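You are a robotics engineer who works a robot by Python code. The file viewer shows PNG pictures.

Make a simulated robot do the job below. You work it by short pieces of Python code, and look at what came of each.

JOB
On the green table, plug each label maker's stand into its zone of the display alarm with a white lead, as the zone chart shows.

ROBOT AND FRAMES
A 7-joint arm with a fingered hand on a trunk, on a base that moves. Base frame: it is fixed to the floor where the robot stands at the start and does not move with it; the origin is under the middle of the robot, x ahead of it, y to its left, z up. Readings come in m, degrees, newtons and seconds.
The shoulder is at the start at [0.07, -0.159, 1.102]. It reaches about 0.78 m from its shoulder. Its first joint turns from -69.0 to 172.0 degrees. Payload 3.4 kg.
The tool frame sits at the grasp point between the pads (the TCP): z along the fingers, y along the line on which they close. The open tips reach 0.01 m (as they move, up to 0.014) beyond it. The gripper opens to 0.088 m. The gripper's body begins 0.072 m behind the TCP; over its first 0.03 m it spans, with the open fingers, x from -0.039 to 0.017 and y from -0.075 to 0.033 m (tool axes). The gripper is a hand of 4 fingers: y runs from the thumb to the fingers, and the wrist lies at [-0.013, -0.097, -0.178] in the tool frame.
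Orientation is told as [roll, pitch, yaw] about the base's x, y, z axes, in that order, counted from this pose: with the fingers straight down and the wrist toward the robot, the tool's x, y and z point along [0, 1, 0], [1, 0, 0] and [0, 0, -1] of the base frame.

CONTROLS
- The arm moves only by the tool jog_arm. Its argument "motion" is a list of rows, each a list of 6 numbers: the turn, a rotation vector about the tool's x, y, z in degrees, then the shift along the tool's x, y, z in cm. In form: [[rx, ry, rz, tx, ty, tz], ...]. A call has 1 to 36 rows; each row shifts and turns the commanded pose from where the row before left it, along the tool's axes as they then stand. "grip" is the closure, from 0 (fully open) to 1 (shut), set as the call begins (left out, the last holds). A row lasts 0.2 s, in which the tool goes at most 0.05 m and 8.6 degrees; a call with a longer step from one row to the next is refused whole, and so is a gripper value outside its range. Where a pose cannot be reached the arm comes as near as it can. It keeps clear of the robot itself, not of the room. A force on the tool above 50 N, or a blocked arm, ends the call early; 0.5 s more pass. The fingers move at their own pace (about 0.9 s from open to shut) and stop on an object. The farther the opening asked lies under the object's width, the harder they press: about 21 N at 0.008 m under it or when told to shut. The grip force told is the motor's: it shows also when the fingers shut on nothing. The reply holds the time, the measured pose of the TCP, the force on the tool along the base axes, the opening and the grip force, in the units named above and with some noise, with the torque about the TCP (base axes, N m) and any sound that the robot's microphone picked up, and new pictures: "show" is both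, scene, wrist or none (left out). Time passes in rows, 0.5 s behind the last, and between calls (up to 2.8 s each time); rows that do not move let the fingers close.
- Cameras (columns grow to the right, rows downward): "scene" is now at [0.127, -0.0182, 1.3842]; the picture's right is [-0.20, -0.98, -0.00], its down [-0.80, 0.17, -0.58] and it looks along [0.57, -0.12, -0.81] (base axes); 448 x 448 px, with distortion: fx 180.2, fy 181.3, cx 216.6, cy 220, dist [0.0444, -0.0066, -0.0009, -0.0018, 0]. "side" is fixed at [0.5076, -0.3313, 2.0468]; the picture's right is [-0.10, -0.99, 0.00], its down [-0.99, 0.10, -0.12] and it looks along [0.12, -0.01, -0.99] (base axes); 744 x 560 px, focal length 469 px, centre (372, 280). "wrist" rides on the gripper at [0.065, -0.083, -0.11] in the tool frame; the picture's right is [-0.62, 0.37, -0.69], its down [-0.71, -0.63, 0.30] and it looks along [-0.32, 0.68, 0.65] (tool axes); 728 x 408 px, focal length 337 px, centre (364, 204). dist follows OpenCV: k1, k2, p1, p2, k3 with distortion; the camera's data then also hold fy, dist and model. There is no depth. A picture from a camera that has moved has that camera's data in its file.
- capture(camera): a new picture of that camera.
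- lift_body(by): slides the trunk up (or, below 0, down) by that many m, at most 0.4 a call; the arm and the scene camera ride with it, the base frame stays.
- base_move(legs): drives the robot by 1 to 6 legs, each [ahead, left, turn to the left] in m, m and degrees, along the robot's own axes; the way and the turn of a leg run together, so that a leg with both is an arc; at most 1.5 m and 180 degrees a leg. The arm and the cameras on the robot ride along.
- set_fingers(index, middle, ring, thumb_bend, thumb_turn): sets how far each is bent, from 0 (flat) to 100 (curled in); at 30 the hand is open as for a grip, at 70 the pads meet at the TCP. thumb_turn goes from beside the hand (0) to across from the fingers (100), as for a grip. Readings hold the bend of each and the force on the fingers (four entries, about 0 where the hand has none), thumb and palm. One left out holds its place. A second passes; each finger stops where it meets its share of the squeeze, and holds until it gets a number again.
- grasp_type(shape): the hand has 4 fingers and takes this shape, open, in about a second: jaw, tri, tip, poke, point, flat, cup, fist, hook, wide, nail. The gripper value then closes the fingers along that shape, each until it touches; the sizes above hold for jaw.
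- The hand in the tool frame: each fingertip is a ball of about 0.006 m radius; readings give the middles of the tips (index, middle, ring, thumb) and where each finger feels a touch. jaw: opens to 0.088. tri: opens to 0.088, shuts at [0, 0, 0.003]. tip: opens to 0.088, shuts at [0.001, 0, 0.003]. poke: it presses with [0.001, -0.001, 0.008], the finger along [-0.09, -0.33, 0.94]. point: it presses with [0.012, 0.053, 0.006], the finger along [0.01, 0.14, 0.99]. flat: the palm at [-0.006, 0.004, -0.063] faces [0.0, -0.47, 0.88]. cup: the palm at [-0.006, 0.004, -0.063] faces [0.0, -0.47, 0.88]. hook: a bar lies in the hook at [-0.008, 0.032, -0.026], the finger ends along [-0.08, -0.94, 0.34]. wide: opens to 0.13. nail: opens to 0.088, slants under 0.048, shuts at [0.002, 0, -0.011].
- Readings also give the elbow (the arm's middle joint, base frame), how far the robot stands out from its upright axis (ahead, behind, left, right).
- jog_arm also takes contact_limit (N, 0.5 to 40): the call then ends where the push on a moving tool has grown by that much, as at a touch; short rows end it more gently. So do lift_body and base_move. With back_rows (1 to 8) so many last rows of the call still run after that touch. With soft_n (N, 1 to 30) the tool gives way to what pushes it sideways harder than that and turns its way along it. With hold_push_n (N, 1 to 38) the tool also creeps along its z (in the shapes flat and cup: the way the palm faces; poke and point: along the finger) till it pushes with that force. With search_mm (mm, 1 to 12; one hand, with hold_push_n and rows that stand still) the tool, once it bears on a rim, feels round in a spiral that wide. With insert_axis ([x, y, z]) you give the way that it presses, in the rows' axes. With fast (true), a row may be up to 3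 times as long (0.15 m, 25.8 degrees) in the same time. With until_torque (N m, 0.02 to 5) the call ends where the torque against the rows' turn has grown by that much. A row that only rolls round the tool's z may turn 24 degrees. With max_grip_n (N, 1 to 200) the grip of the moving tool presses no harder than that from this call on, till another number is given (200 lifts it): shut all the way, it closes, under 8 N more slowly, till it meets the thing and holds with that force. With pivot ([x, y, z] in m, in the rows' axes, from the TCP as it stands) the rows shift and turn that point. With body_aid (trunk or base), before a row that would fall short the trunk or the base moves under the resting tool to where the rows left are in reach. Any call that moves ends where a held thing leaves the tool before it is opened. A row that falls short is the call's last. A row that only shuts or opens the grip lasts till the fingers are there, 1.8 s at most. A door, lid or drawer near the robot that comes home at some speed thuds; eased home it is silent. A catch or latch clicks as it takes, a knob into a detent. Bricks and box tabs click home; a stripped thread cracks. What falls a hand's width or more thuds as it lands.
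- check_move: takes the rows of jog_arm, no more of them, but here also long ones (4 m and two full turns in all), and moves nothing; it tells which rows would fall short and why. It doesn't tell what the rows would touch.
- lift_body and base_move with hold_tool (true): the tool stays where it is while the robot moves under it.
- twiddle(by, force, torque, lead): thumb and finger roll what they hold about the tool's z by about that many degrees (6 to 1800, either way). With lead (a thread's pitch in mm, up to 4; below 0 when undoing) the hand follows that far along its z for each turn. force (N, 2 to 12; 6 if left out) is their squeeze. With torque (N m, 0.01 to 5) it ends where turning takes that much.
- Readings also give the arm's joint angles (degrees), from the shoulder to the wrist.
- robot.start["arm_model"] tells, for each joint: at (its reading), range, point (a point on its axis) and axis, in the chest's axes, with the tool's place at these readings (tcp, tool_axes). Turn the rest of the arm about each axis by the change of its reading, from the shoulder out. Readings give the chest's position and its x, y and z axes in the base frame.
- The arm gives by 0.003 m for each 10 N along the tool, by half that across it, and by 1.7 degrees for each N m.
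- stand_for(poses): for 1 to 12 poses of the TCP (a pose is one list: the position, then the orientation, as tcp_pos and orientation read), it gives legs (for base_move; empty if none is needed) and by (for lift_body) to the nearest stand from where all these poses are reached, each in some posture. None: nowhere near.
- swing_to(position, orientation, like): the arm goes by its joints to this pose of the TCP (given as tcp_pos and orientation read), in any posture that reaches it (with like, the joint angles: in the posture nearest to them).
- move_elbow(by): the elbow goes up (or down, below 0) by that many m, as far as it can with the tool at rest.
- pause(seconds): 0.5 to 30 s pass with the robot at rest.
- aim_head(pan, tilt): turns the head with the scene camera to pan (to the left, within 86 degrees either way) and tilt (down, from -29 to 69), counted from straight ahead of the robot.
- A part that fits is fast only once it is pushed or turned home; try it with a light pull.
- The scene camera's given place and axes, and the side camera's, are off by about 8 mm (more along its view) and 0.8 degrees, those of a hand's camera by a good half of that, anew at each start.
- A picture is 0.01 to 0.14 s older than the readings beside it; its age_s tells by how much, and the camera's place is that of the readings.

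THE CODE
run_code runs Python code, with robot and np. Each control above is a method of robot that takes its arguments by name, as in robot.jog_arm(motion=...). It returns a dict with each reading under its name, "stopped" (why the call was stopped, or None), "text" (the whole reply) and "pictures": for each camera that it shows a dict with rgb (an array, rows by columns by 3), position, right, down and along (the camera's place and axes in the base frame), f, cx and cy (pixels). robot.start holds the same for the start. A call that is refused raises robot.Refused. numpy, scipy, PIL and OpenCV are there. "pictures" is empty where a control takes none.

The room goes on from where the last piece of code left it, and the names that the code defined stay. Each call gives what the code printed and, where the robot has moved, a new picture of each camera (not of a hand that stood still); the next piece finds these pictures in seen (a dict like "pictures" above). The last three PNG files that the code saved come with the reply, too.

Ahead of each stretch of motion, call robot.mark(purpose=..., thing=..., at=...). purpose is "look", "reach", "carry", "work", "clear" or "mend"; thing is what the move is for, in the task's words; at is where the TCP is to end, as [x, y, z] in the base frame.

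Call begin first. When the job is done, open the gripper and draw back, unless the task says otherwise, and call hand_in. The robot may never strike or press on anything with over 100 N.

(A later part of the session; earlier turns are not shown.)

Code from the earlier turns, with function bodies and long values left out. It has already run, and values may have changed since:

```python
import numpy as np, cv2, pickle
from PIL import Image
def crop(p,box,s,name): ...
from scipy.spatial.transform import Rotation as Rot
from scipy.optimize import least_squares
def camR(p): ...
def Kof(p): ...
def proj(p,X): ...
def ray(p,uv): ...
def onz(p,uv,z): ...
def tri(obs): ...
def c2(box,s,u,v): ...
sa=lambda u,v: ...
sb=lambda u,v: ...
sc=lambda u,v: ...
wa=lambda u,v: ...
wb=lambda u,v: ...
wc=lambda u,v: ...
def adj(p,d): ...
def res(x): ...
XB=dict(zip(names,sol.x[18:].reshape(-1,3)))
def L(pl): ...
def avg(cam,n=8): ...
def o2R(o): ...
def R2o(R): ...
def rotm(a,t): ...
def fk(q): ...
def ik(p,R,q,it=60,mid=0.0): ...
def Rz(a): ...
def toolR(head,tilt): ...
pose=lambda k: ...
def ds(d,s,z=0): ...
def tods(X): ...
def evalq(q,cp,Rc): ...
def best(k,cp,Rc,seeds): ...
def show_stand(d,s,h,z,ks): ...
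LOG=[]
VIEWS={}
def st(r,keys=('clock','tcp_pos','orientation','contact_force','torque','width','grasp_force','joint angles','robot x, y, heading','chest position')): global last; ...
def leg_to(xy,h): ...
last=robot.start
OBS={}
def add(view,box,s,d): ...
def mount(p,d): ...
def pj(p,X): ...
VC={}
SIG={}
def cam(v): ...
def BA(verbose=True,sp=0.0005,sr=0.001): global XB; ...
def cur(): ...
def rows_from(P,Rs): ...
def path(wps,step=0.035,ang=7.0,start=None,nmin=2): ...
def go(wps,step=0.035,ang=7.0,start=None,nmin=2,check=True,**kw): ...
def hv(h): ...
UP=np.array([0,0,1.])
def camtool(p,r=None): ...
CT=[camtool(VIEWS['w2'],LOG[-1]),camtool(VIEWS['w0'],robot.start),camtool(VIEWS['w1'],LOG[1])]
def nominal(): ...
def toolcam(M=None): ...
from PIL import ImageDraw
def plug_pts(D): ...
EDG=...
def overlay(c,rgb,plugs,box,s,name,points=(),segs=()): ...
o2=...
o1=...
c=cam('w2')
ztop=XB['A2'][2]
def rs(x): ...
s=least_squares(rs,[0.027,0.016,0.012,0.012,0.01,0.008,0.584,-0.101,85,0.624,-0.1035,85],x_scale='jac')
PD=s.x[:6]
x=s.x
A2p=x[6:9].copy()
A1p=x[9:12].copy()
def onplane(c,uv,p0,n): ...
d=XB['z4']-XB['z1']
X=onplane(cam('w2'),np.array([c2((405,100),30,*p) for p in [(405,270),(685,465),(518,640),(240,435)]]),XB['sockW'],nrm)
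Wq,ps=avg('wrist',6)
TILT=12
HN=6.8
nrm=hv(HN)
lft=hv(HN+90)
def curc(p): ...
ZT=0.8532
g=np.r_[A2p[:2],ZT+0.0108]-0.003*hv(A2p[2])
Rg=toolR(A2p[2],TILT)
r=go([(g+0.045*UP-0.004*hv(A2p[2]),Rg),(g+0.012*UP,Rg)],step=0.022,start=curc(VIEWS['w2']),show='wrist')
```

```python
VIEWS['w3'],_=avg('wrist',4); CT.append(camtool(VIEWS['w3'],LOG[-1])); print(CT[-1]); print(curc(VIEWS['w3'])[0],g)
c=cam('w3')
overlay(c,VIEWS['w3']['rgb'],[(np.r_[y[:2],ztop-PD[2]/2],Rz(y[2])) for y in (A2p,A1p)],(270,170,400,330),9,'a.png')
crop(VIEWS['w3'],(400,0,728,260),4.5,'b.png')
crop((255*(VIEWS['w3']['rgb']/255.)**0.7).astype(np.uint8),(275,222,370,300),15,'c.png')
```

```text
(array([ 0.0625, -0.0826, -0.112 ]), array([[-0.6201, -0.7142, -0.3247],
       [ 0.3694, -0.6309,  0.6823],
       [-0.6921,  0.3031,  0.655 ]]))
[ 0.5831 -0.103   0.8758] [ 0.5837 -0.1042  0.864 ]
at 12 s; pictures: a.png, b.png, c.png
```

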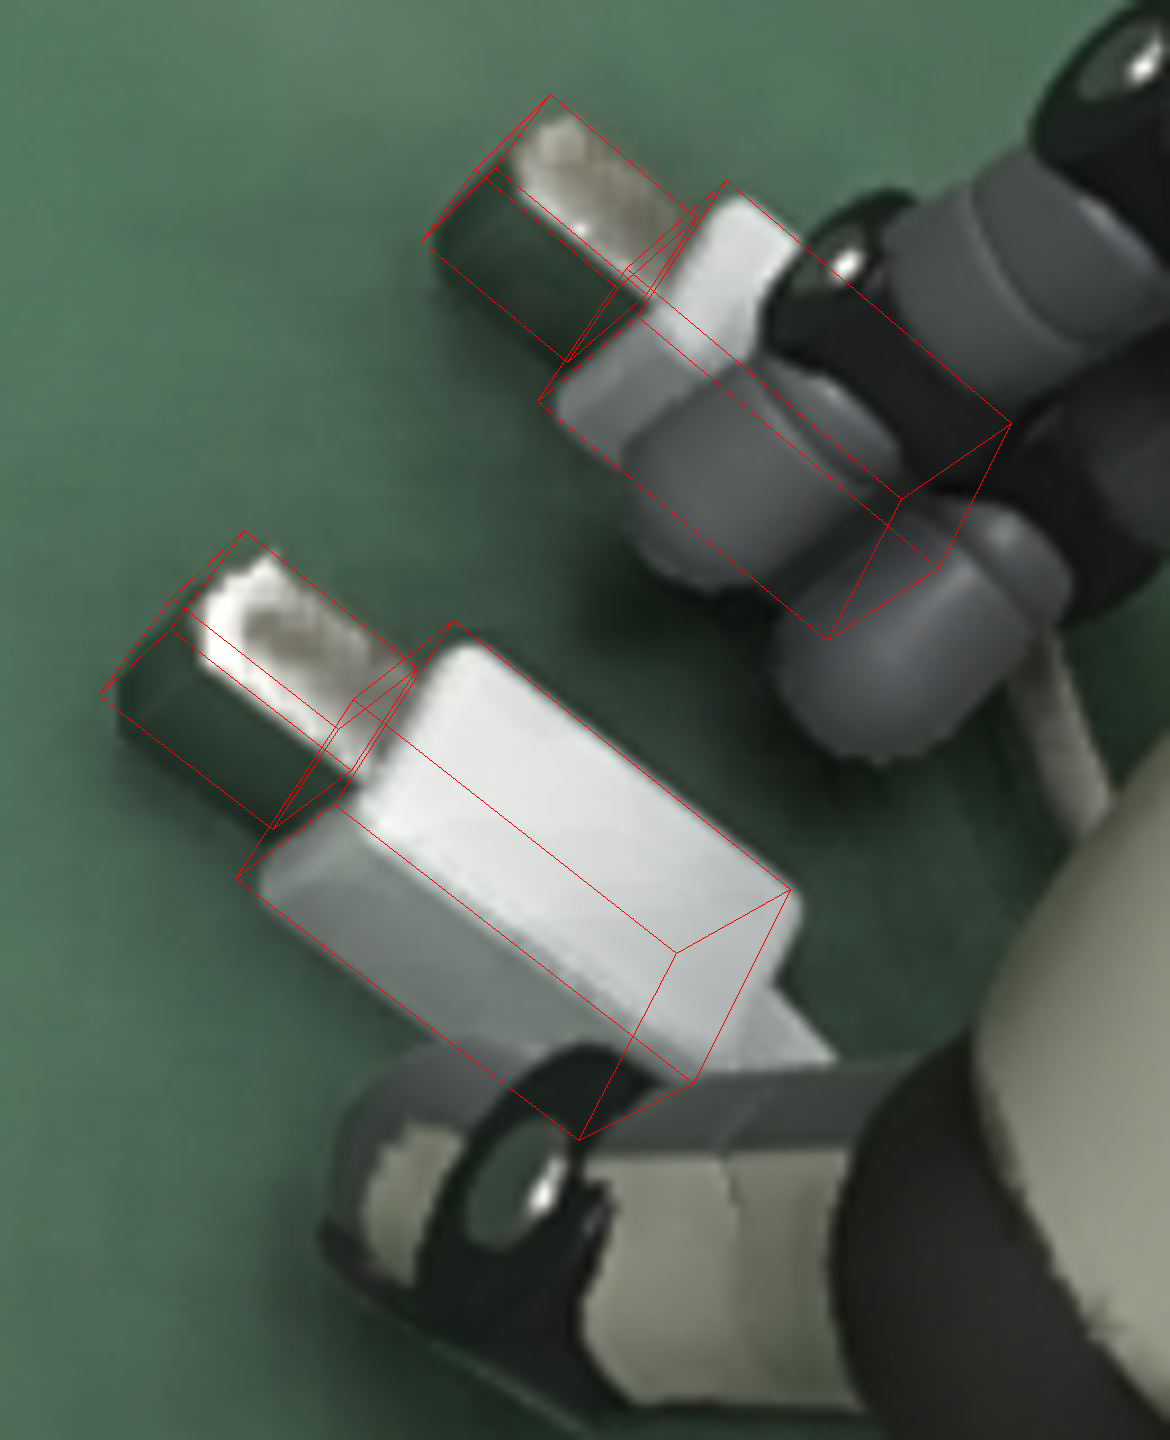

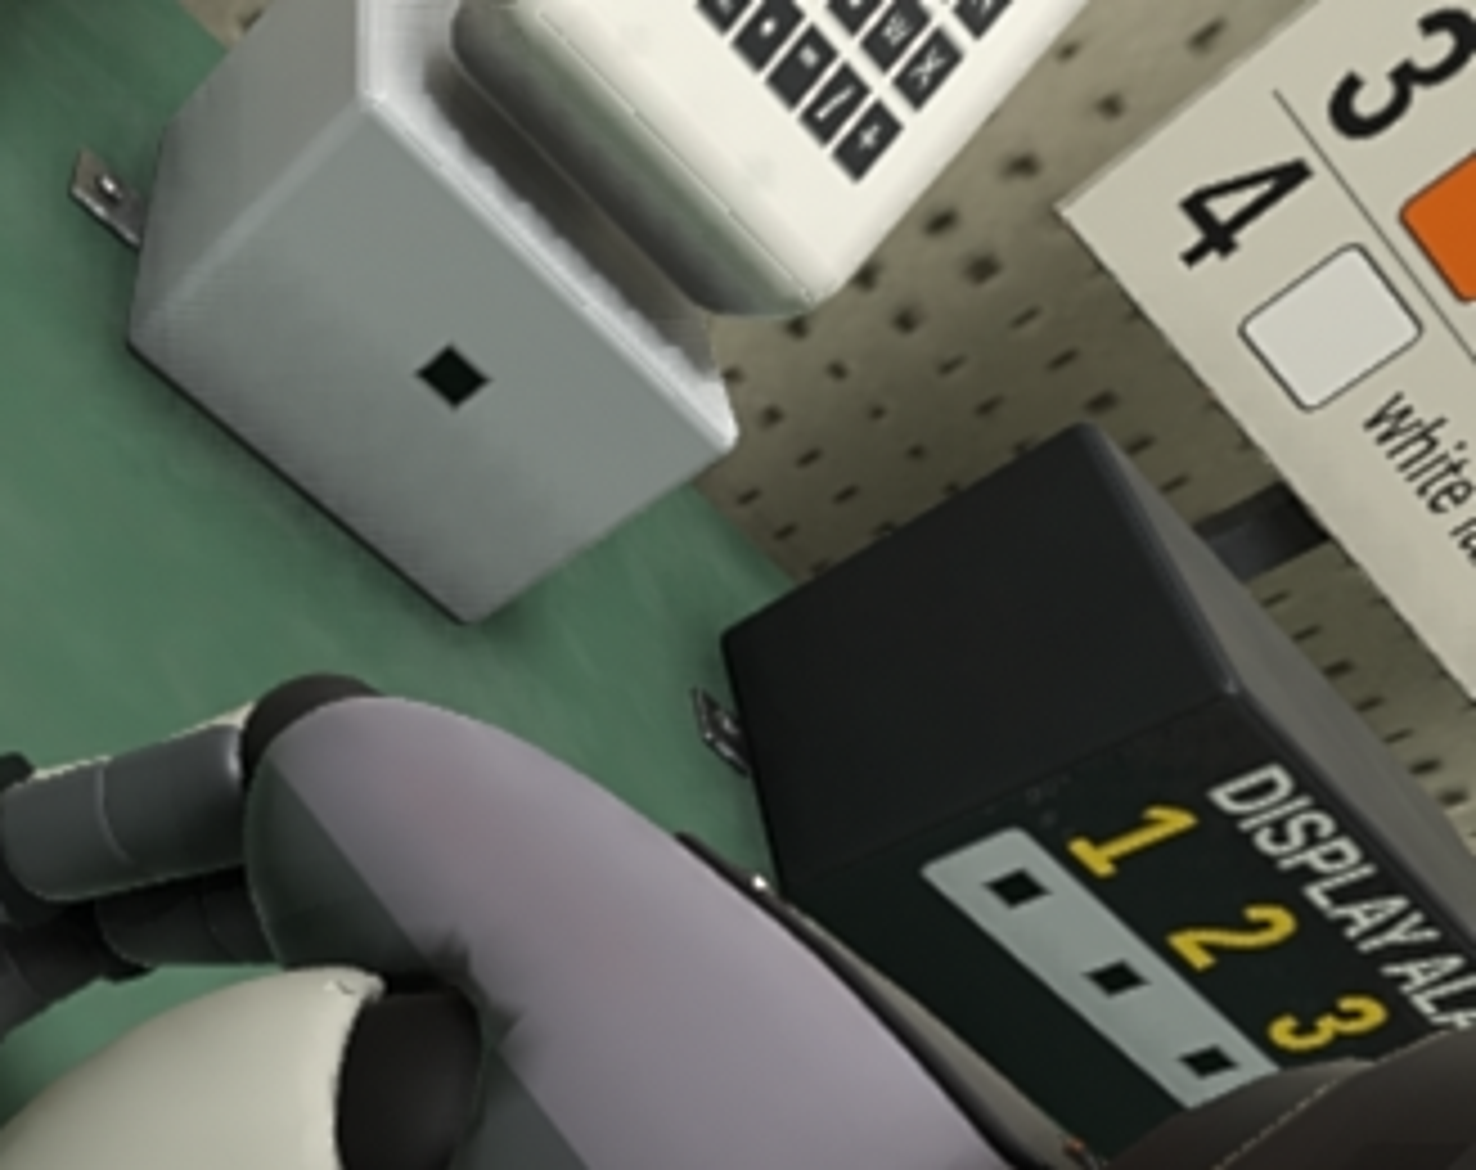

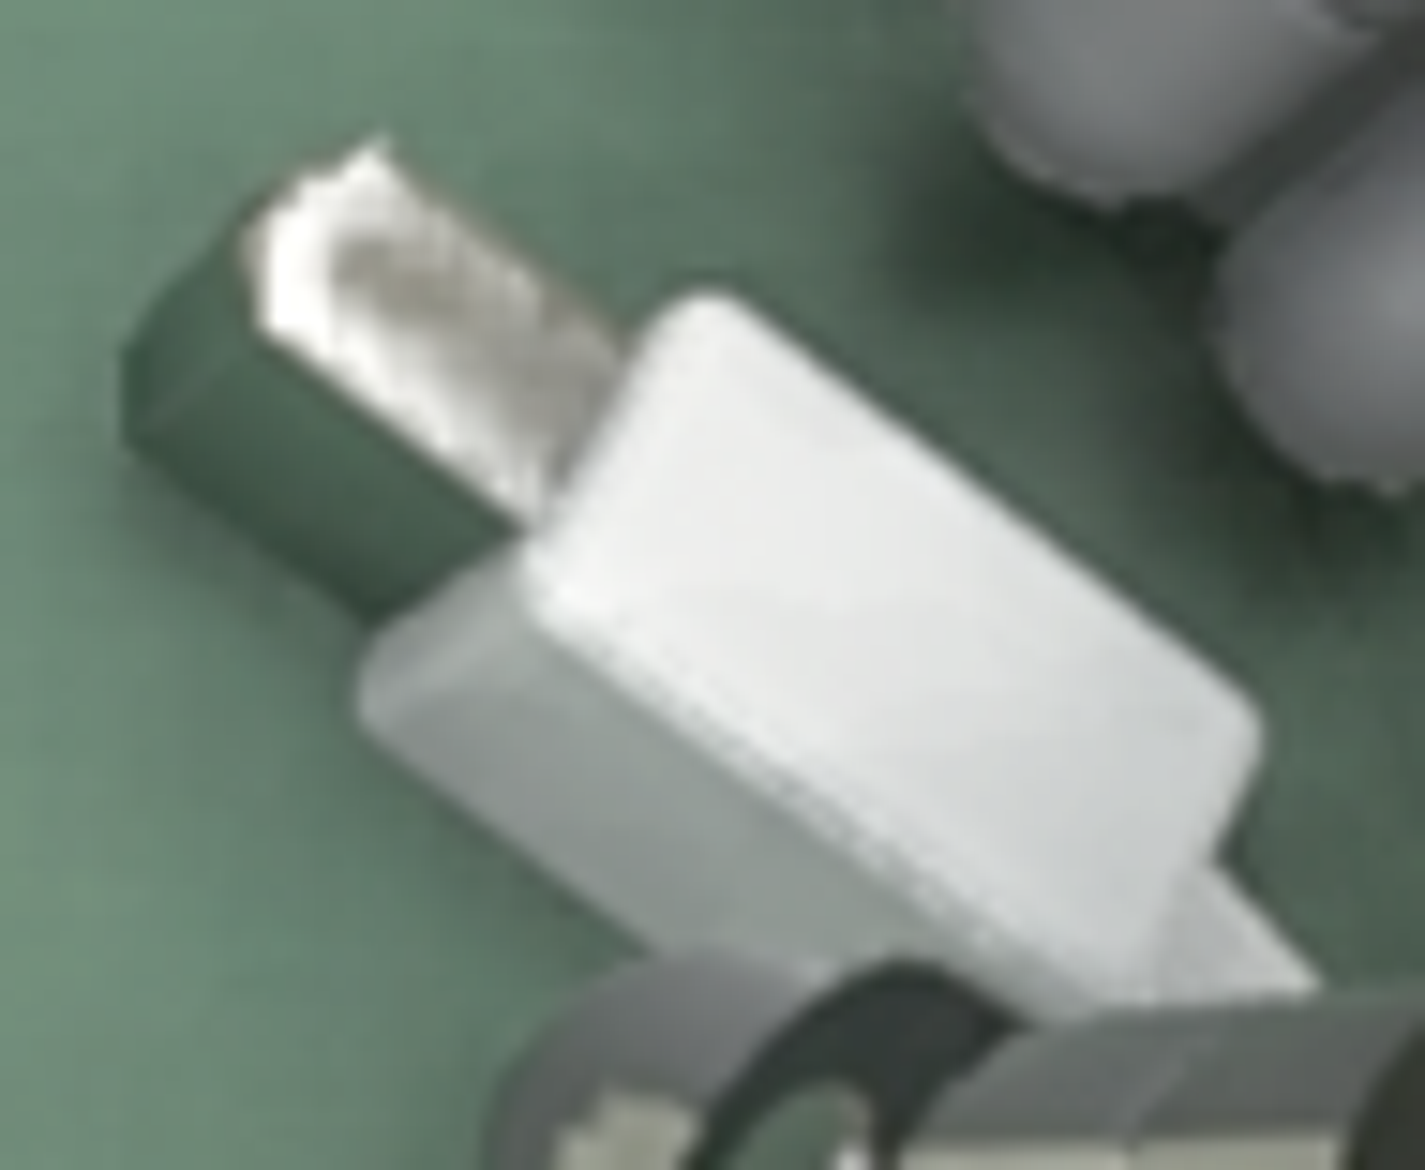

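```python
def dark_centre(rgb,uv,rad):
    g=rgb.astype(float).mean(2); u,v=np.round(uv).astype(int); u0,v0=max(u-rad,0),max(v-rad,0)
    w=g[v0:v+rad+1,u0:u+rad+1]; big=cv2.resize(w,None,fx=8,fy=8,interpolation=cv2.INTER_CUBIC)
    cu,cv_=int((uv[0]-u0+0.5)*8),int((uv[1]-v0+0.5)*8)
    lo=big[cv_-6:cv_+7,cu-6:cu+7].min(); hi=np.percentile(big,70); m=(big<(lo+hi)/2).astype(np.uint8)
    n,lab=cv2.connectedComponents(m); l=lab[cv_,cu]
    if l==0: return None
    ys,xs=np.nonzero(lab==l)
    if xs.min()==0 or ys.min()==0 or xs.max()==big.shape[1]-1 or ys.max()==big.shape[0]-1: return None
    return np.array([u0+(xs.mean()+0.5)/8-0.5,v0+(ys.mean()+0.5)/8-0.5])
add('w3',(400,0),4.5,dict(sockW=(452,377),z1=(1016,888),z2=(1115,977),z3=(1208,1060),keyWf=(868,137),chartBL=(1056,209),Wbl=(125,343),Wbr=(468,629),Atbl=(1090,421),Atl=(1232,692)))
for k in ['sockO','sockW','z1','z2','z3','z4']:
    for v in OBS[k]:
        if v[0]=='w':
            n=dark_centre(VIEWS[v]['rgb'],OBS[k][v],11 if v=='w3' else 8)
            if n is not None: print(k,v,(n-OBS[k][v]).round(2)); OBS[k][v]=n
    SIG[k]=0.3
# plug corners as shared points
for k,uv in o2.items(): OBS.setdefault('A2'+k,{})['w2']=c2((190,200),11,*uv)
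add('w3',(275,222),15,dict(A2frt=(696,270),A2brt=(1280,722),A2flt=(510,580),A2flu=(340,700)))
for k in ['A2frt','A2brt','A2flt','A2flu']: SIG[k]=0.6
BA(verbose=['A2','A2frt','A2brt','A2flt','A2flu','sockW','z1','z3','z4','Wbl','sockT','sockO'],sp=0.0007,sr=0.0015); print(VC)
```

```text
sockW w0 [0.1  0.12]
sockW w1 [0.15 0.09]
sockW w2 [0.05 0.22]
sockW w3 [0.08 0.03]
z1 w0 [0.05 0.29]
z1 w1 [0.03 0.02]
z1 w3 [0.16 0.12]
z2 w0 [0.28 0.07]
z2 w1 [ 0.13 -0.03]
z2 w3 [0.25 0.37]
z3 w1 [0.05 0.03]
z3 w3 [0.04 0.48]
z4 w1 [0.24 0.01]
rms 0.7500853819684948 
mount {'s': array([ 0.0019,  0.001 ,  0.0074, -0.0022, -0.0045,  0.002 ]), 'c': array([ 0.0014,  0.0022,  0.0089,  0.0037, -0.0051,  0.0054]), 'w': array([ 0.0012, -0.002 , -0.0121, -0.0093,  0.0018, -0.0051])} 
sd w [0.0006 0.0009 0.0026 0.0033 0.0022 0.0027]
A2 [ 0.5837 -0.1007  0.8655] [1.4 1.  2.5] {'s0': 0.2, 'c0': 0.2, 'w0': 0.3, 'c1': 0.1, 'w2': 0.1}
sockO [0.8199 0.0277 0.8952] [1.6 1.1 2.5] {'s0': 0.2, 'c0': 0.2, 'c1': 0.0, 'w2': 0.1}
sockW [ 0.844  -0.1706  0.8956] [1.6 1.  2.4] {'s0': 0.1, 'c0': 0.1, 'w0': 0.0, 'w1': 0.1, 'c1': 0.1, 'w2': 0.1, 'w3': 0.1}
z1 [ 0.8707 -0.3941  0.8957] [1.9 1.1 2.4] {'s0': 0.1, 'c0': 0.2, 'w0': 0.1, 'w1': 0.1, 'c1': 0.2, 'w3': 0.0}
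z3 [ 0.8828 -0.4939  0.8956] [2.1 1.3 2.4] {'s0': 1.0, 'c0': 0.0, 'w1': 0.1, 'c1': 0.1, 'w3': 0.1}
z4 [ 0.8887 -0.5438  0.8957] [2.3 1.4 2.5] {'s0': 1.5, 'c0': 0.1, 'w1': 0.2, 'c1': 0.1}
Wbl [ 0.8392 -0.1121  0.8533] [1.7 1.  2.5] {'s0': 0.3, 'c0': 0.4, 'w0': 0.8, 'w1': 0.1, 'w2': 0.7, 'w3': 0.1}
Atl [ 0.8696 -0.3617  0.9583] [1.9 1.1 2.4] {'s0': 1.7, 'c0': 1.7, 'w0': 0.3, 'w1': 0.6, 'c1': 0.6, 'w3': 0.3}
sockT [ 0.9149 -0.7655  0.8955] [3.2 2.5 2.5] {'c1': 0.7, 's0': 0.4}
A2flt [ 0.5772 -0.0879  0.8672] [1.7 1.  3.1] {'w2': 0.1, 'w3': 0.1}
A2frt [ 0.591  -0.0887  0.8668] [1.8 1.  3. ] {'w2': 0.1, 'w3': 0.1}
A2brt [ 0.5885 -0.1141  0.8682] [1.7 1.1 2.8] {'w2': 0.0, 'w3': 0.0}
A2flu [ 0.5771 -0.0879  0.8542] [1.7 1.  3.3] {'w2': 0.1, 'w3': 0.0}
{'c0': array([-0.0002, -0.0001, -0.0001,  0.0006,  0.0004,  0.0002]), 'c1': array([ 0.0002,  0.0002,  0.0002, -0.0005, -0.0006, -0.0001]), 's0': array([ 0.    ,  0.    ,  0.0001, -0.0001, -0.0001,  0.0001]), 'w0': array([ 0.0002,  0.    , -0.0005,  0.0004,  0.0006, -0.0005]), 'w1': array([-0.0001, -0.0002,  0.0001,  0.0004, -0.0001, -0.0007]), 'w2': array([ 0.0002,  0.0003,  0.0001, -0.0012, -0.0002,  0.    ]), 'w3': array([-0.0002, -0.0001,  0.0001, -0.0003, -0.    ,  0.0008])}
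at 12 s; pictures: none, as the robot has not moved
```

```python
def wrow(d,R=None):
    R=cur()[1] if R is None else R
    return [0.,0.,0.]+[float(v) for v in 100*R.T@np.array(d,float)]
def tips(r=None):
    r=r or last; print('   tips',r['fingertips'],'ff',r['finger forces'],'bend',r['bend'])
rows=[wrow([-0.0002,-0.0017,-0.004]),wrow([0,0,-0.003])]+[wrow([0,0,-0.001])]*9
r=st(robot.jog_arm(motion=rows,contact_limit=2.0,show='wrist')); tips(); print(curc(r['pictures']['wrist'])[0]); print(r['text'])
```

```text
stopped: stopped in row 6: the force on the tool changed by as much as was asked; the commanded pose now lies on the row's line, as far along as the tool got | clock=13.8 tcp_pos=[0.5839, -0.1049, 0.8679] orientation=[11.9, 0.1, -4.7] contact_force=[-0.2, -0.8, 0.0] torque=[0.0, -0.01, 0.0] width=0.0295 grasp_force=0.0 joint angles=[97.9, -9.1, 56.0, 77.5, 69.1, 74.6, -38.4] robot x, y, heading=[0.244, -0.52, 37.9] chest position=[0.2461, -0.5211, 1.1652]
   extra {"joints allow a turn about the tool's z of": [60.0, -190.0], 'stopped in row 6': "the force on the tool changed by as much as was asked; the commanded pose now lies on the row's line, as far along as the tool got"}
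   tips [[0.0067, 0.021, 0.0023], [-0.0066, 0.0213, 0.0032], [-0.0213, -0.0057, -0.0463], [0.0005, -0.0222, 0.0031]] ff [0.0, 0.1, 0.1, 0.1, 0.0, 0.1] bend [56.0, 57.0, 95.0, 57.0, 100.0]
[ 0.5833 -0.1031  0.8664]
clock: 13.8
tcp_pos: [0.5839, -0.1049, 0.8679]
orientation: [11.9, 0.1, -4.7]
contact_force: [-0.2, -0.8, 0.0]
torque: [0.0, -0.01, 0.0]
width: 0.0295
grasp_force: 0.0
shape: tri
bend: [56.0, 57.0, 95.0, 57.0, 100.0]
finger forces: [0.0, 0.1, 0.1, 0.1, 0.0, 0.1]
fingertips: [[0.0067, 0.021, 0.0023], [-0.0066, 0.0213, 0.0032], [-0.0213, -0.0057, -0.0463], [0.0005, -0.0222, 0.0031]]
joint angles: [97.9, -9.1, 56.0, 77.5, 69.1, 74.6, -38.4]
elbow: [0.5696, -0.3824, 1.1861]
joints allow a turn about the tool's z of: [60.0, -190.0]
trunk travel left (down, up): [-0.788, 0.052]
robot x, y, heading: [0.244, -0.52, 37.9]
stands out: [0.56, 0.228, 0.238, 0.256]
chest position: [0.2461, -0.5211, 1.1652]
chest axes: [[0.7919, 0.6107, -0.0008], [-0.6107, 0.7919, 0.0002], [0.0008, 0.0003, 1.0]]
head pan, tilt: [-11.6, 54.5]
stopped in row 6: the force on the tool changed by as much as was asked; the commanded pose now lies on the row's line, as far along as the tool got
at 14 s; pictures: scene, wrist, side
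```

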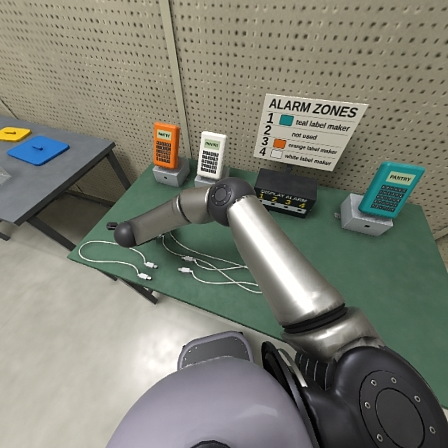

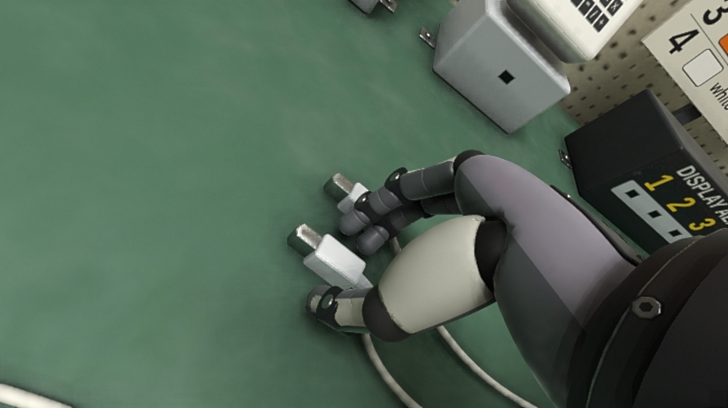

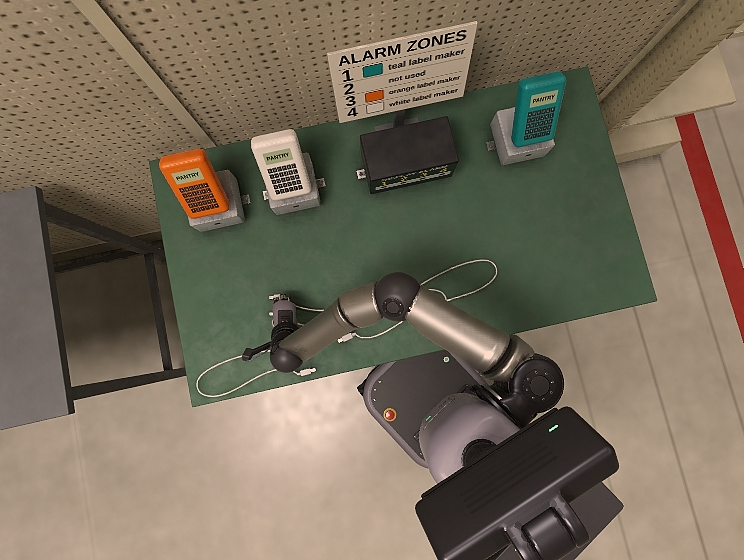

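```python
VIEWS['w4']=seen['wrist']; CT.append(camtool(VIEWS['w4'],LOG[-1]))
r=st(robot.jog_arm(motion=[[0]*6]*3,grip=1.0,show='wrist')); tips(); print(r['text'][-900:])
VIEWS['w5'],_=avg('wrist',4); CT.append(camtool(VIEWS['w5'],LOG[-1]))
def gam(p,g=0.7): return (255*(p['rgb']/255.)**g).astype(np.uint8)
crop(gam(VIEWS['w4']),(275,200,395,320),10,'a.png');crop(gam(VIEWS['w5']),(275,200,395,320),10,'b.png')
```

```text
stopped: None | clock=15.8 tcp_pos=[0.5838, -0.1048, 0.868] orientation=[12.0, 0.1, -4.7] contact_force=[0.6, 0.2, -0.1] torque=[-0.03, 0.0, 0.05] width=0.0082 grasp_force=21.2 joint angles=[97.9, -9.1, 56.0, 77.5, 69.1, 74.5, -38.3] robot x, y, heading=[0.244, -0.52, 37.9] chest position=[0.246, -0.521, 1.1653]
   extra {'mean force': [0.1, -0.11, 0.32], 'touch': [[0.0062, 0.0069, 0.0026], [-0.0096, 0.0063, 0.0035], None, [0.0002, -0.008, 0.002]], "joints allow a turn about the tool's z of": [60.0, -190.0]}
   tips [[0.0052, 0.0103, 0.0038], [-0.009, 0.0096, 0.0025], [-0.0217, -0.006, -0.0512], [-0.0002, -0.0108, 0.002]] ff [10.4, 9.2, 0.0, 0.0, 19.6, 0.1] bend [66.0, 67.0, 99.0, 65.0, 100.0]
68]
orientation: [12.0, 0.1, -4.7]
contact_force: [0.6, 0.2, -0.1]
mean force: [0.1, -0.11, 0.32]
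torque: [-0.03, 0.0, 0.05]
width: 0.0082
grasp_force: 21.2
shape: tri
bend: [66.0, 67.0, 99.0, 65.0, 100.0]
finger forces: [10.4, 9.2, 0.0, 0.0, 19.6, 0.1]
fingertips: [[0.0052, 0.0103, 0.0038], [-0.009, 0.0096, 0.0025], [-0.0217, -0.006, -0.0512], [-0.0002, -0.0108, 0.002]]
touch: [[0.0062, 0.0069, 0.0026], [-0.0096, 0.0063, 0.0035], -, [0.0002, -0.008, 0.002]]
joint angles: [97.9, -9.1, 56.0, 77.5, 69.1, 74.5, -38.3]
elbow: [0.5696, -0.3824, 1.1861]
joints allow a turn about the tool's z of: [60.0, -190.0]
trunk travel left (down, up): [-0.788, 0.052]
robot x, y, heading: [0.244, -0.52, 37.9]
stands out: [0.552, 0.228, 0.238, 0.256]
chest position: [0.246, -0.521, 1.1653]
chest axes: [[0.7919, 0.6107, -0.0008], [-0.6107, 0.7919, 0.0002], [0.0007, 0.0003, 1.0]]
head pan, tilt: [-11.6, 54.5]
at 16 s; pictures: scene, wrist, side, a.png, b.png
```

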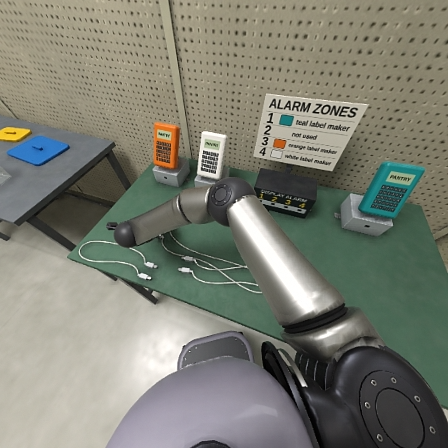

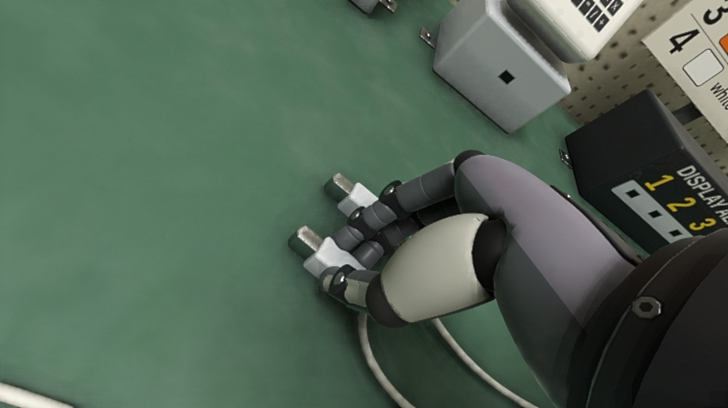

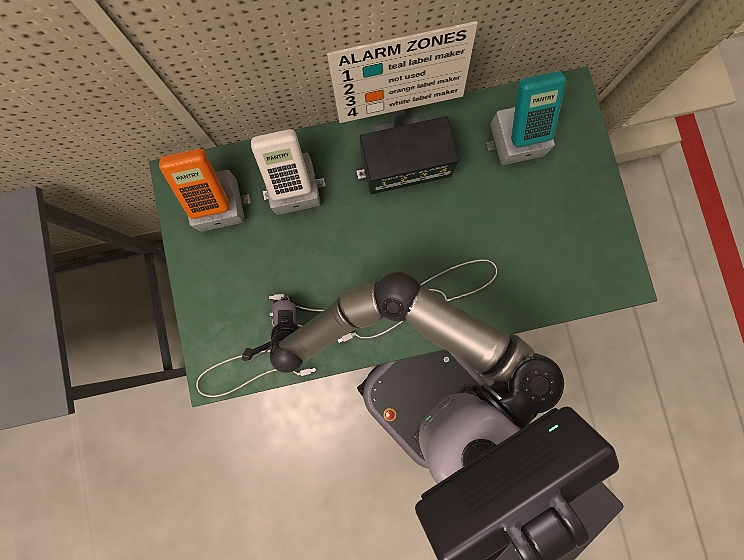

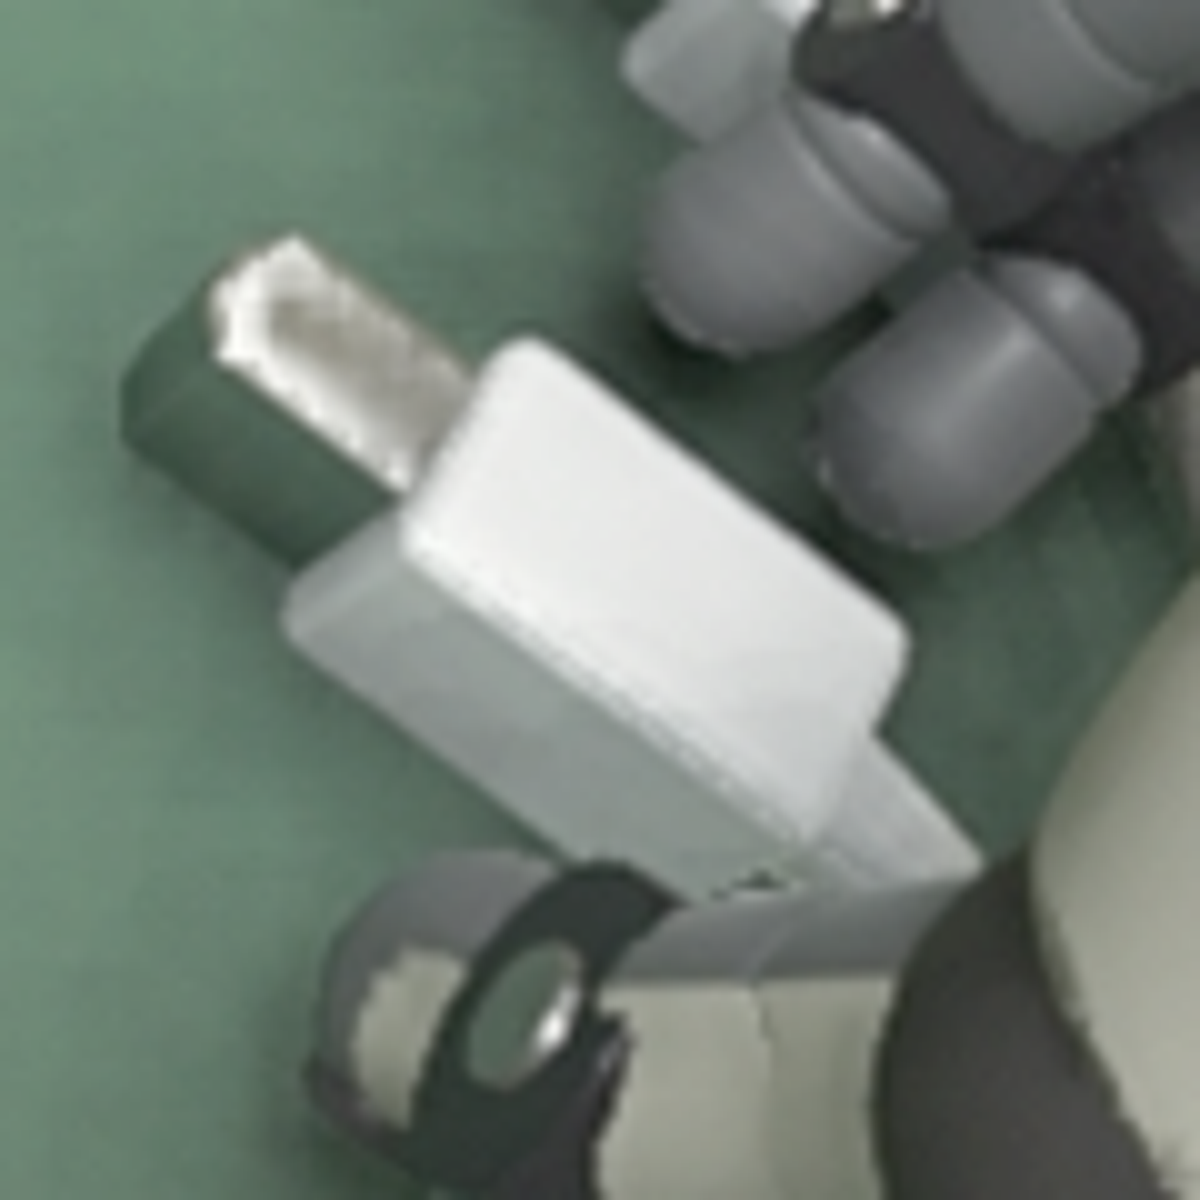

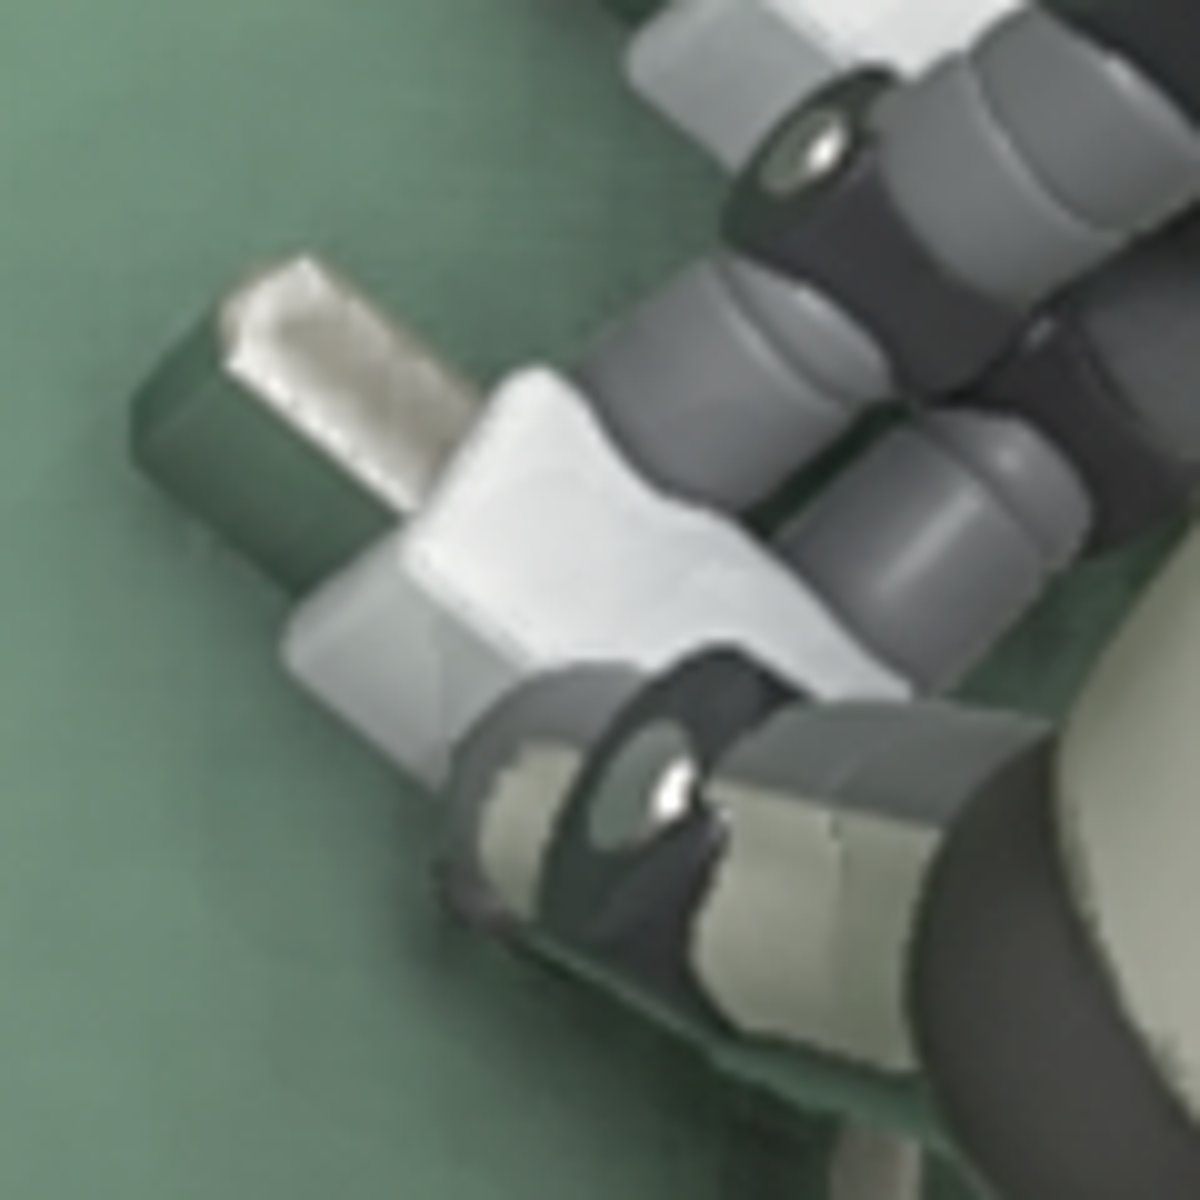

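```python
for v in ['w3','w4','w5']: print(v,VIEWS[v]['position'],VIEWS[v]['along'],VIEWS[v]['right'])
for L_ in LOG[-3:]: print(L_['tcp_pos'],L_['orientation'],L_['joint angles'])
for c_ in CT: print(c_[0],np.degrees(Rot.from_matrix(c_[1]@CT[0][1].T).as_rotvec()))
def fkpose(r):
    p,R,_,_=fk(np.array(r['joint angles'])); Rc=np.array(r['chest axes']).T
    return np.array(r['chest position'])+Rc@p,Rc@R
for L_ in LOG[-4:]: print('fk',fkpose(L_)[0]-L_['tcp_pos'])
add('w4',(275,200),10,dict(A2frt=(520,325),A2brt=(922,640),A2flt=(393,536),A2flu=(270,620)))
def autos(v,ks,rad=11):
    for k in ks:
        uv=pj(cam(v),XB[k])[0]
        if not(3<uv[0]<724 and 3<uv[1]<404): continue
        n=dark_centre(VIEWS[v]['rgb'],uv,rad)
        if n is not None: print(v,k,(n-uv).round(2)); OBS[k][v]=n
        else: print(v,k,'not found',uv)
autos('w4',['sockW','z1','z2','z3']); autos('w5',['sockW','z1','z2','z3'])
for k in ['A2frt','A2brt','A2flt','A2flu']: print(k,OBS[k]['w4']-pj(cam('w4'),XB[k])[0])
```

```text
w3 [ 0.5044 -0.0568  0.9979] [ 0.6638 -0.2379 -0.7091] [ 0.3077 -0.7773  0.5487]
w4 [ 0.5045 -0.0568  0.9885] [ 0.664  -0.2384 -0.7087] [ 0.3063 -0.7779  0.5487]
w5 [ 0.5044 -0.0568  0.9886] [ 0.6637 -0.2378 -0.7092] [ 0.3068 -0.7782  0.548 ]
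[0.5834, -0.1015, 0.8753] [11.9, 0.1, -4.7] [98.7, -8.9, 56.7, 77.7, 69.8, 75.0, -39.0]
[0.5839, -0.1049, 0.8679] [11.9, 0.1, -4.7] [97.9, -9.1, 56.0, 77.5, 69.1, 74.6, -38.4]
[0.5838, -0.1048, 0.868] [12.0, 0.1, -4.7] [97.9, -9.1, 56.0, 77.5, 69.1, 74.5, -38.3]
[ 0.0651 -0.0826 -0.1106] [0. 0. 0.]
[ 0.0643 -0.0831 -0.1098] [-0.1029 -0.0971  0.0888]
[ 0.0637 -0.0826 -0.1118] [-0.0899 -0.0683 -0.0418]
[ 0.0625 -0.0826 -0.112 ] [ 0.0419 -0.0095  0.1034]
[ 0.0654 -0.0833 -0.1093] [-0.0113  0.0149  0.1662]
[ 0.0655 -0.0833 -0.1092] [ 0.0243 -0.0494  0.1611]
fk [-0.0011  0.0006  0.0002]
fk [-0.0009 -0.0016  0.0001]
fk [-0.0011  0.0003 -0.0001]
fk [-0.0013  0.0007 -0.0002]
w4 sockW [-1.51 -0.02]
w4 z1 [-1.57 -0.08]
w4 z2 [-1.58 -0.17]
w4 z3 [-1.54 -0.19]
w5 sockW [-1.53  0.06]
w5 z1 [-1.57 -0.03]
w5 z2 [-1.56 -0.14]
w5 z3 [-1.56 -0.15]
A2frt [-2.5881 -0.5686]
A2brt [-2.7222 -0.5682]
A2flt [-2.8794 -0.6291]
A2flu [-2.9111 -1.0349]
at 16 s; pictures: none, as the robot has not moved
```

```python
BA(verbose=['A2','A2frt','A2brt','A2flt','A2flu','sockW','z1','z3','z4','Wbl','sockT','sockO'],sp=0.001,sr=0.001); print({k:(1000*v).round(1) for k,v in VC.items()})
o4={'frt':(520,325),'brt':(922,640),'flt':(393,536),'flu':(270,620),'blt':(812,858),'Nlt':(220,356),'Nrt':(302,232),'Nlu':(125,435)}
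o2b=dict(o2); o2b.update(Nlt=(120,680),Nrt=(205,582),Nlu=(90,727))
o5={'frt':(535,354),'flt':(396,560),'flu':(270,652),'Nlt':(226,366),'Nrt':(314,255),'Nlu':(133,462)}
def rs(x):
    P=plug_pts(x[:6]); r=[]
    for v,o,b,s in (('w2',o2b,(190,200),11),('w4',o4,(275,200),10)):
        for k,uv in o.items(): r+=list(pj(cam(v),x[6:9]+Rz(x[9])@P[k])[0]-c2(b,s,*uv))
    return r
s=least_squares(rs,[0.027,0.016,0.012,0.012,0.01,0.008,0.584,-0.101,0.86,85],x_scale='jac'); print(s.x*1000,np.round(s.fun,1))
PD=s.x[:6].copy(); A2w=s.x[6:].copy()
tc=toolcam()
c=cam('w4'); Rt=camR(c)@camR(tc).T; pt=c['position']-Rt@tc['position']; print('tcp by vision',pt,R2o(Rt),'plug in tool before',Rt.T@(A2w[:3]-pt))
Rp0=toolR(0,TILT).T
def fit_held(o,box,s,rgb=None,name='a.png',z0=None,yc=-0.0003,show=(275,200,395,320)):
    tc=toolcam(); P=plug_pts(PD)
    def rs(x):
        R=Rp0@Rot.from_rotvec(x[3:]).as_matrix(); r=[]
        for k,uv in o.items(): r+=list((pj(tc,x[:3]+R@P[k])[0]-c2(box,s,*uv))/0.35)
        pc=x[:3]-R[:,0]*(x[:3]@R[:,0])
        r+=[(pc[1]-yc)/0.0005]+list(x[3:]/np.radians([3,3,3]))
        return r
    so=least_squares(rs,np.zeros(6),x_scale=[.001]*3+[.02]*3); x=so.x; R=Rp0@Rot.from_rotvec(x[3:]).as_matrix()
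    print('held: centre',(1000*x[:3]).round(1),'roll,pitch(down+),yaw',np.degrees(x[3:]).round(1),'res',np.round(so.fun,1))
    if rgb is not None: overlay(tc,rgb,[(x[:3],R)],show,10,name)
    return x[:3],R
hp,hR=fit_held(o4,(275,200),10,gam(VIEWS['w4']),'a.png')
hp,hR=fit_held(o5,(275,200),10,gam(VIEWS['w5']),'b.png')
```

```text
rms 0.7218874344931016 
mount {'s': array([ 0.002 ,  0.0008,  0.0054, -0.002 , -0.0043,  0.0019]), 'c': array([ 0.0015,  0.0018,  0.0078,  0.0035, -0.0051,  0.0054]), 'w': array([ 0.002 , -0.0021, -0.0125, -0.0098,  0.0017, -0.0056])} 
sd w [0.0006 0.0009 0.0025 0.0031 0.0021 0.0026]
A2 [ 0.5839 -0.1008  0.8656] [1.4 1.  2.4] {'s0': 0.2, 'c0': 0.2, 'w0': 0.3, 'c1': 0.1, 'w2': 0.1}
sockO [0.8207 0.028  0.895 ] [1.6 1.1 2.4] {'s0': 0.2, 'c0': 0.2, 'c1': 0.0, 'w2': 0.1}
sockW [ 0.8448 -0.1707  0.8954] [1.5 1.  2.3] {'s0': 0.1, 'c0': 0.1, 'w0': 0.0, 'w1': 0.1, 'c1': 0.2, 'w2': 0.1, 'w3': 0.0, 'w4': 0.1, 'w5': 0.0}
z1 [ 0.8716 -0.3946  0.8955] [1.8 1.2 2.3] {'s0': 0.1, 'c0': 0.2, 'w0': 0.1, 'w1': 0.1, 'c1': 0.2, 'w3': 0.1, 'w4': 0.0, 'w5': 0.0}
z3 [ 0.8837 -0.4945  0.8954] [2.  1.3 2.4] {'s0': 1.0, 'c0': 0.0, 'w1': 0.1, 'c1': 0.1, 'w3': 0.1, 'w4': 0.0, 'w5': 0.0}
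z4 [ 0.8895 -0.5445  0.8955] [2.2 1.4 2.4] {'s0': 1.6, 'c0': 0.1, 'w1': 0.2, 'c1': 0.1}
Wbl [ 0.8401 -0.1121  0.8529] [1.6 1.  2.4] {'s0': 0.3, 'c0': 0.4, 'w0': 0.8, 'w1': 0.1, 'w2': 0.7, 'w3': 0.1}
Atl [ 0.8705 -0.362   0.9583] [1.9 1.2 2.3] {'s0': 1.7, 'c0': 1.7, 'w0': 0.3, 'w1': 0.6, 'c1': 0.6, 'w3': 0.3}
sockT [ 0.9159 -0.7667  0.8953] [3.2 2.5 2.4] {'c1': 0.7, 's0': 0.4}
A2flt [ 0.5777 -0.088   0.8664] [1.6 1.  2.9] {'w2': 0.1, 'w3': 0.0, 'w4': 0.0}
A2frt [ 0.5915 -0.0888  0.8663] [1.7 1.  2.9] {'w2': 0.1, 'w3': 0.1, 'w4': 0.0}
A2brt [ 0.5889 -0.1143  0.8677] [1.6 1.1 2.7] {'w2': 0.1, 'w3': 0.0, 'w4': 0.1}
A2flu [ 0.5777 -0.0879  0.8533] [1.7 1.  3.1] {'w2': 0.2, 'w3': 0.2, 'w4': 0.3}
{'c0': array([-0.3, -0.3, -0.2,  0.3,  0.3,  0.1]), 'c1': array([ 0.3,  0.3,  0.4, -0.2, -0.3, -0. ]), 's0': array([ 0.1,  0. ,  0.1, -0. , -0. ,  0. ]), 'w0': array([ 0.3, -0.1, -0.8,  0.3,  0.1, -0.4]), 'w1': array([ 0. , -0.1,  0.2,  0.1,  0. , -0.4]), 'w2': array([-0.3,  0.3,  0.5, -0.5, -0.4,  0.1]), 'w3': array([-1. , -0.2,  0.3, -0.2, -0.2,  0.8]), 'w4': array([ 0.5,  0.2, -0.2,  0.1,  0.2, -0.2]), 'w5': array([ 0.4,  0. , -0.3, -0. ,  0.3, -0. ])}
[   25.5092    13.7202    13.2693    11.2526     7.9753    10.3618   583.286   -101.0163   860.4512 85781.1321] [-0.4 -0.  -0.1  0.2 -0.1  0.   0.7 -0.1 -0.3 -0.   0.2  0.2  0.4 -0.2 -0.1  1.1 -0.2 -0.1  0.4  0.  -0.6 -0.1 -0.  -0.2  0.1  0.4 -0.1  0.1 -0.2 -0.5 -0.1
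  0.2  0.5 -0.5]
tcp by vision [ 0.5834 -0.1042  0.8673] [11.9358  0.1228 -4.7759] plug in tool before [ 0.0016 -0.0004  0.0074]
held: centre [ 1.8 -0.6  7. ] roll,pitch(down+),yaw [-0.5 -0.3  1. ] res [ 1.1  0.1 -1.4 -0.8  0.   0.2  0.3  1.3  0.4  0.4 -0.9 -0.7 -0.5  0.6  1.1 -1.1 -0.4 -0.2 -0.1  0.3]
held: centre [ 0.3 -1.1  8.2] roll,pitch(down+),yaw [ 1.9 -0.1 -1.1] res [-1.5  0.4  0.6 -1.2  0.6 -0.3  0.4  1.6 -0.8  1.3  0.8 -2.1 -1.8  0.6 -0.  -0.4]
at 16 s; pictures: a.png, b.png
```

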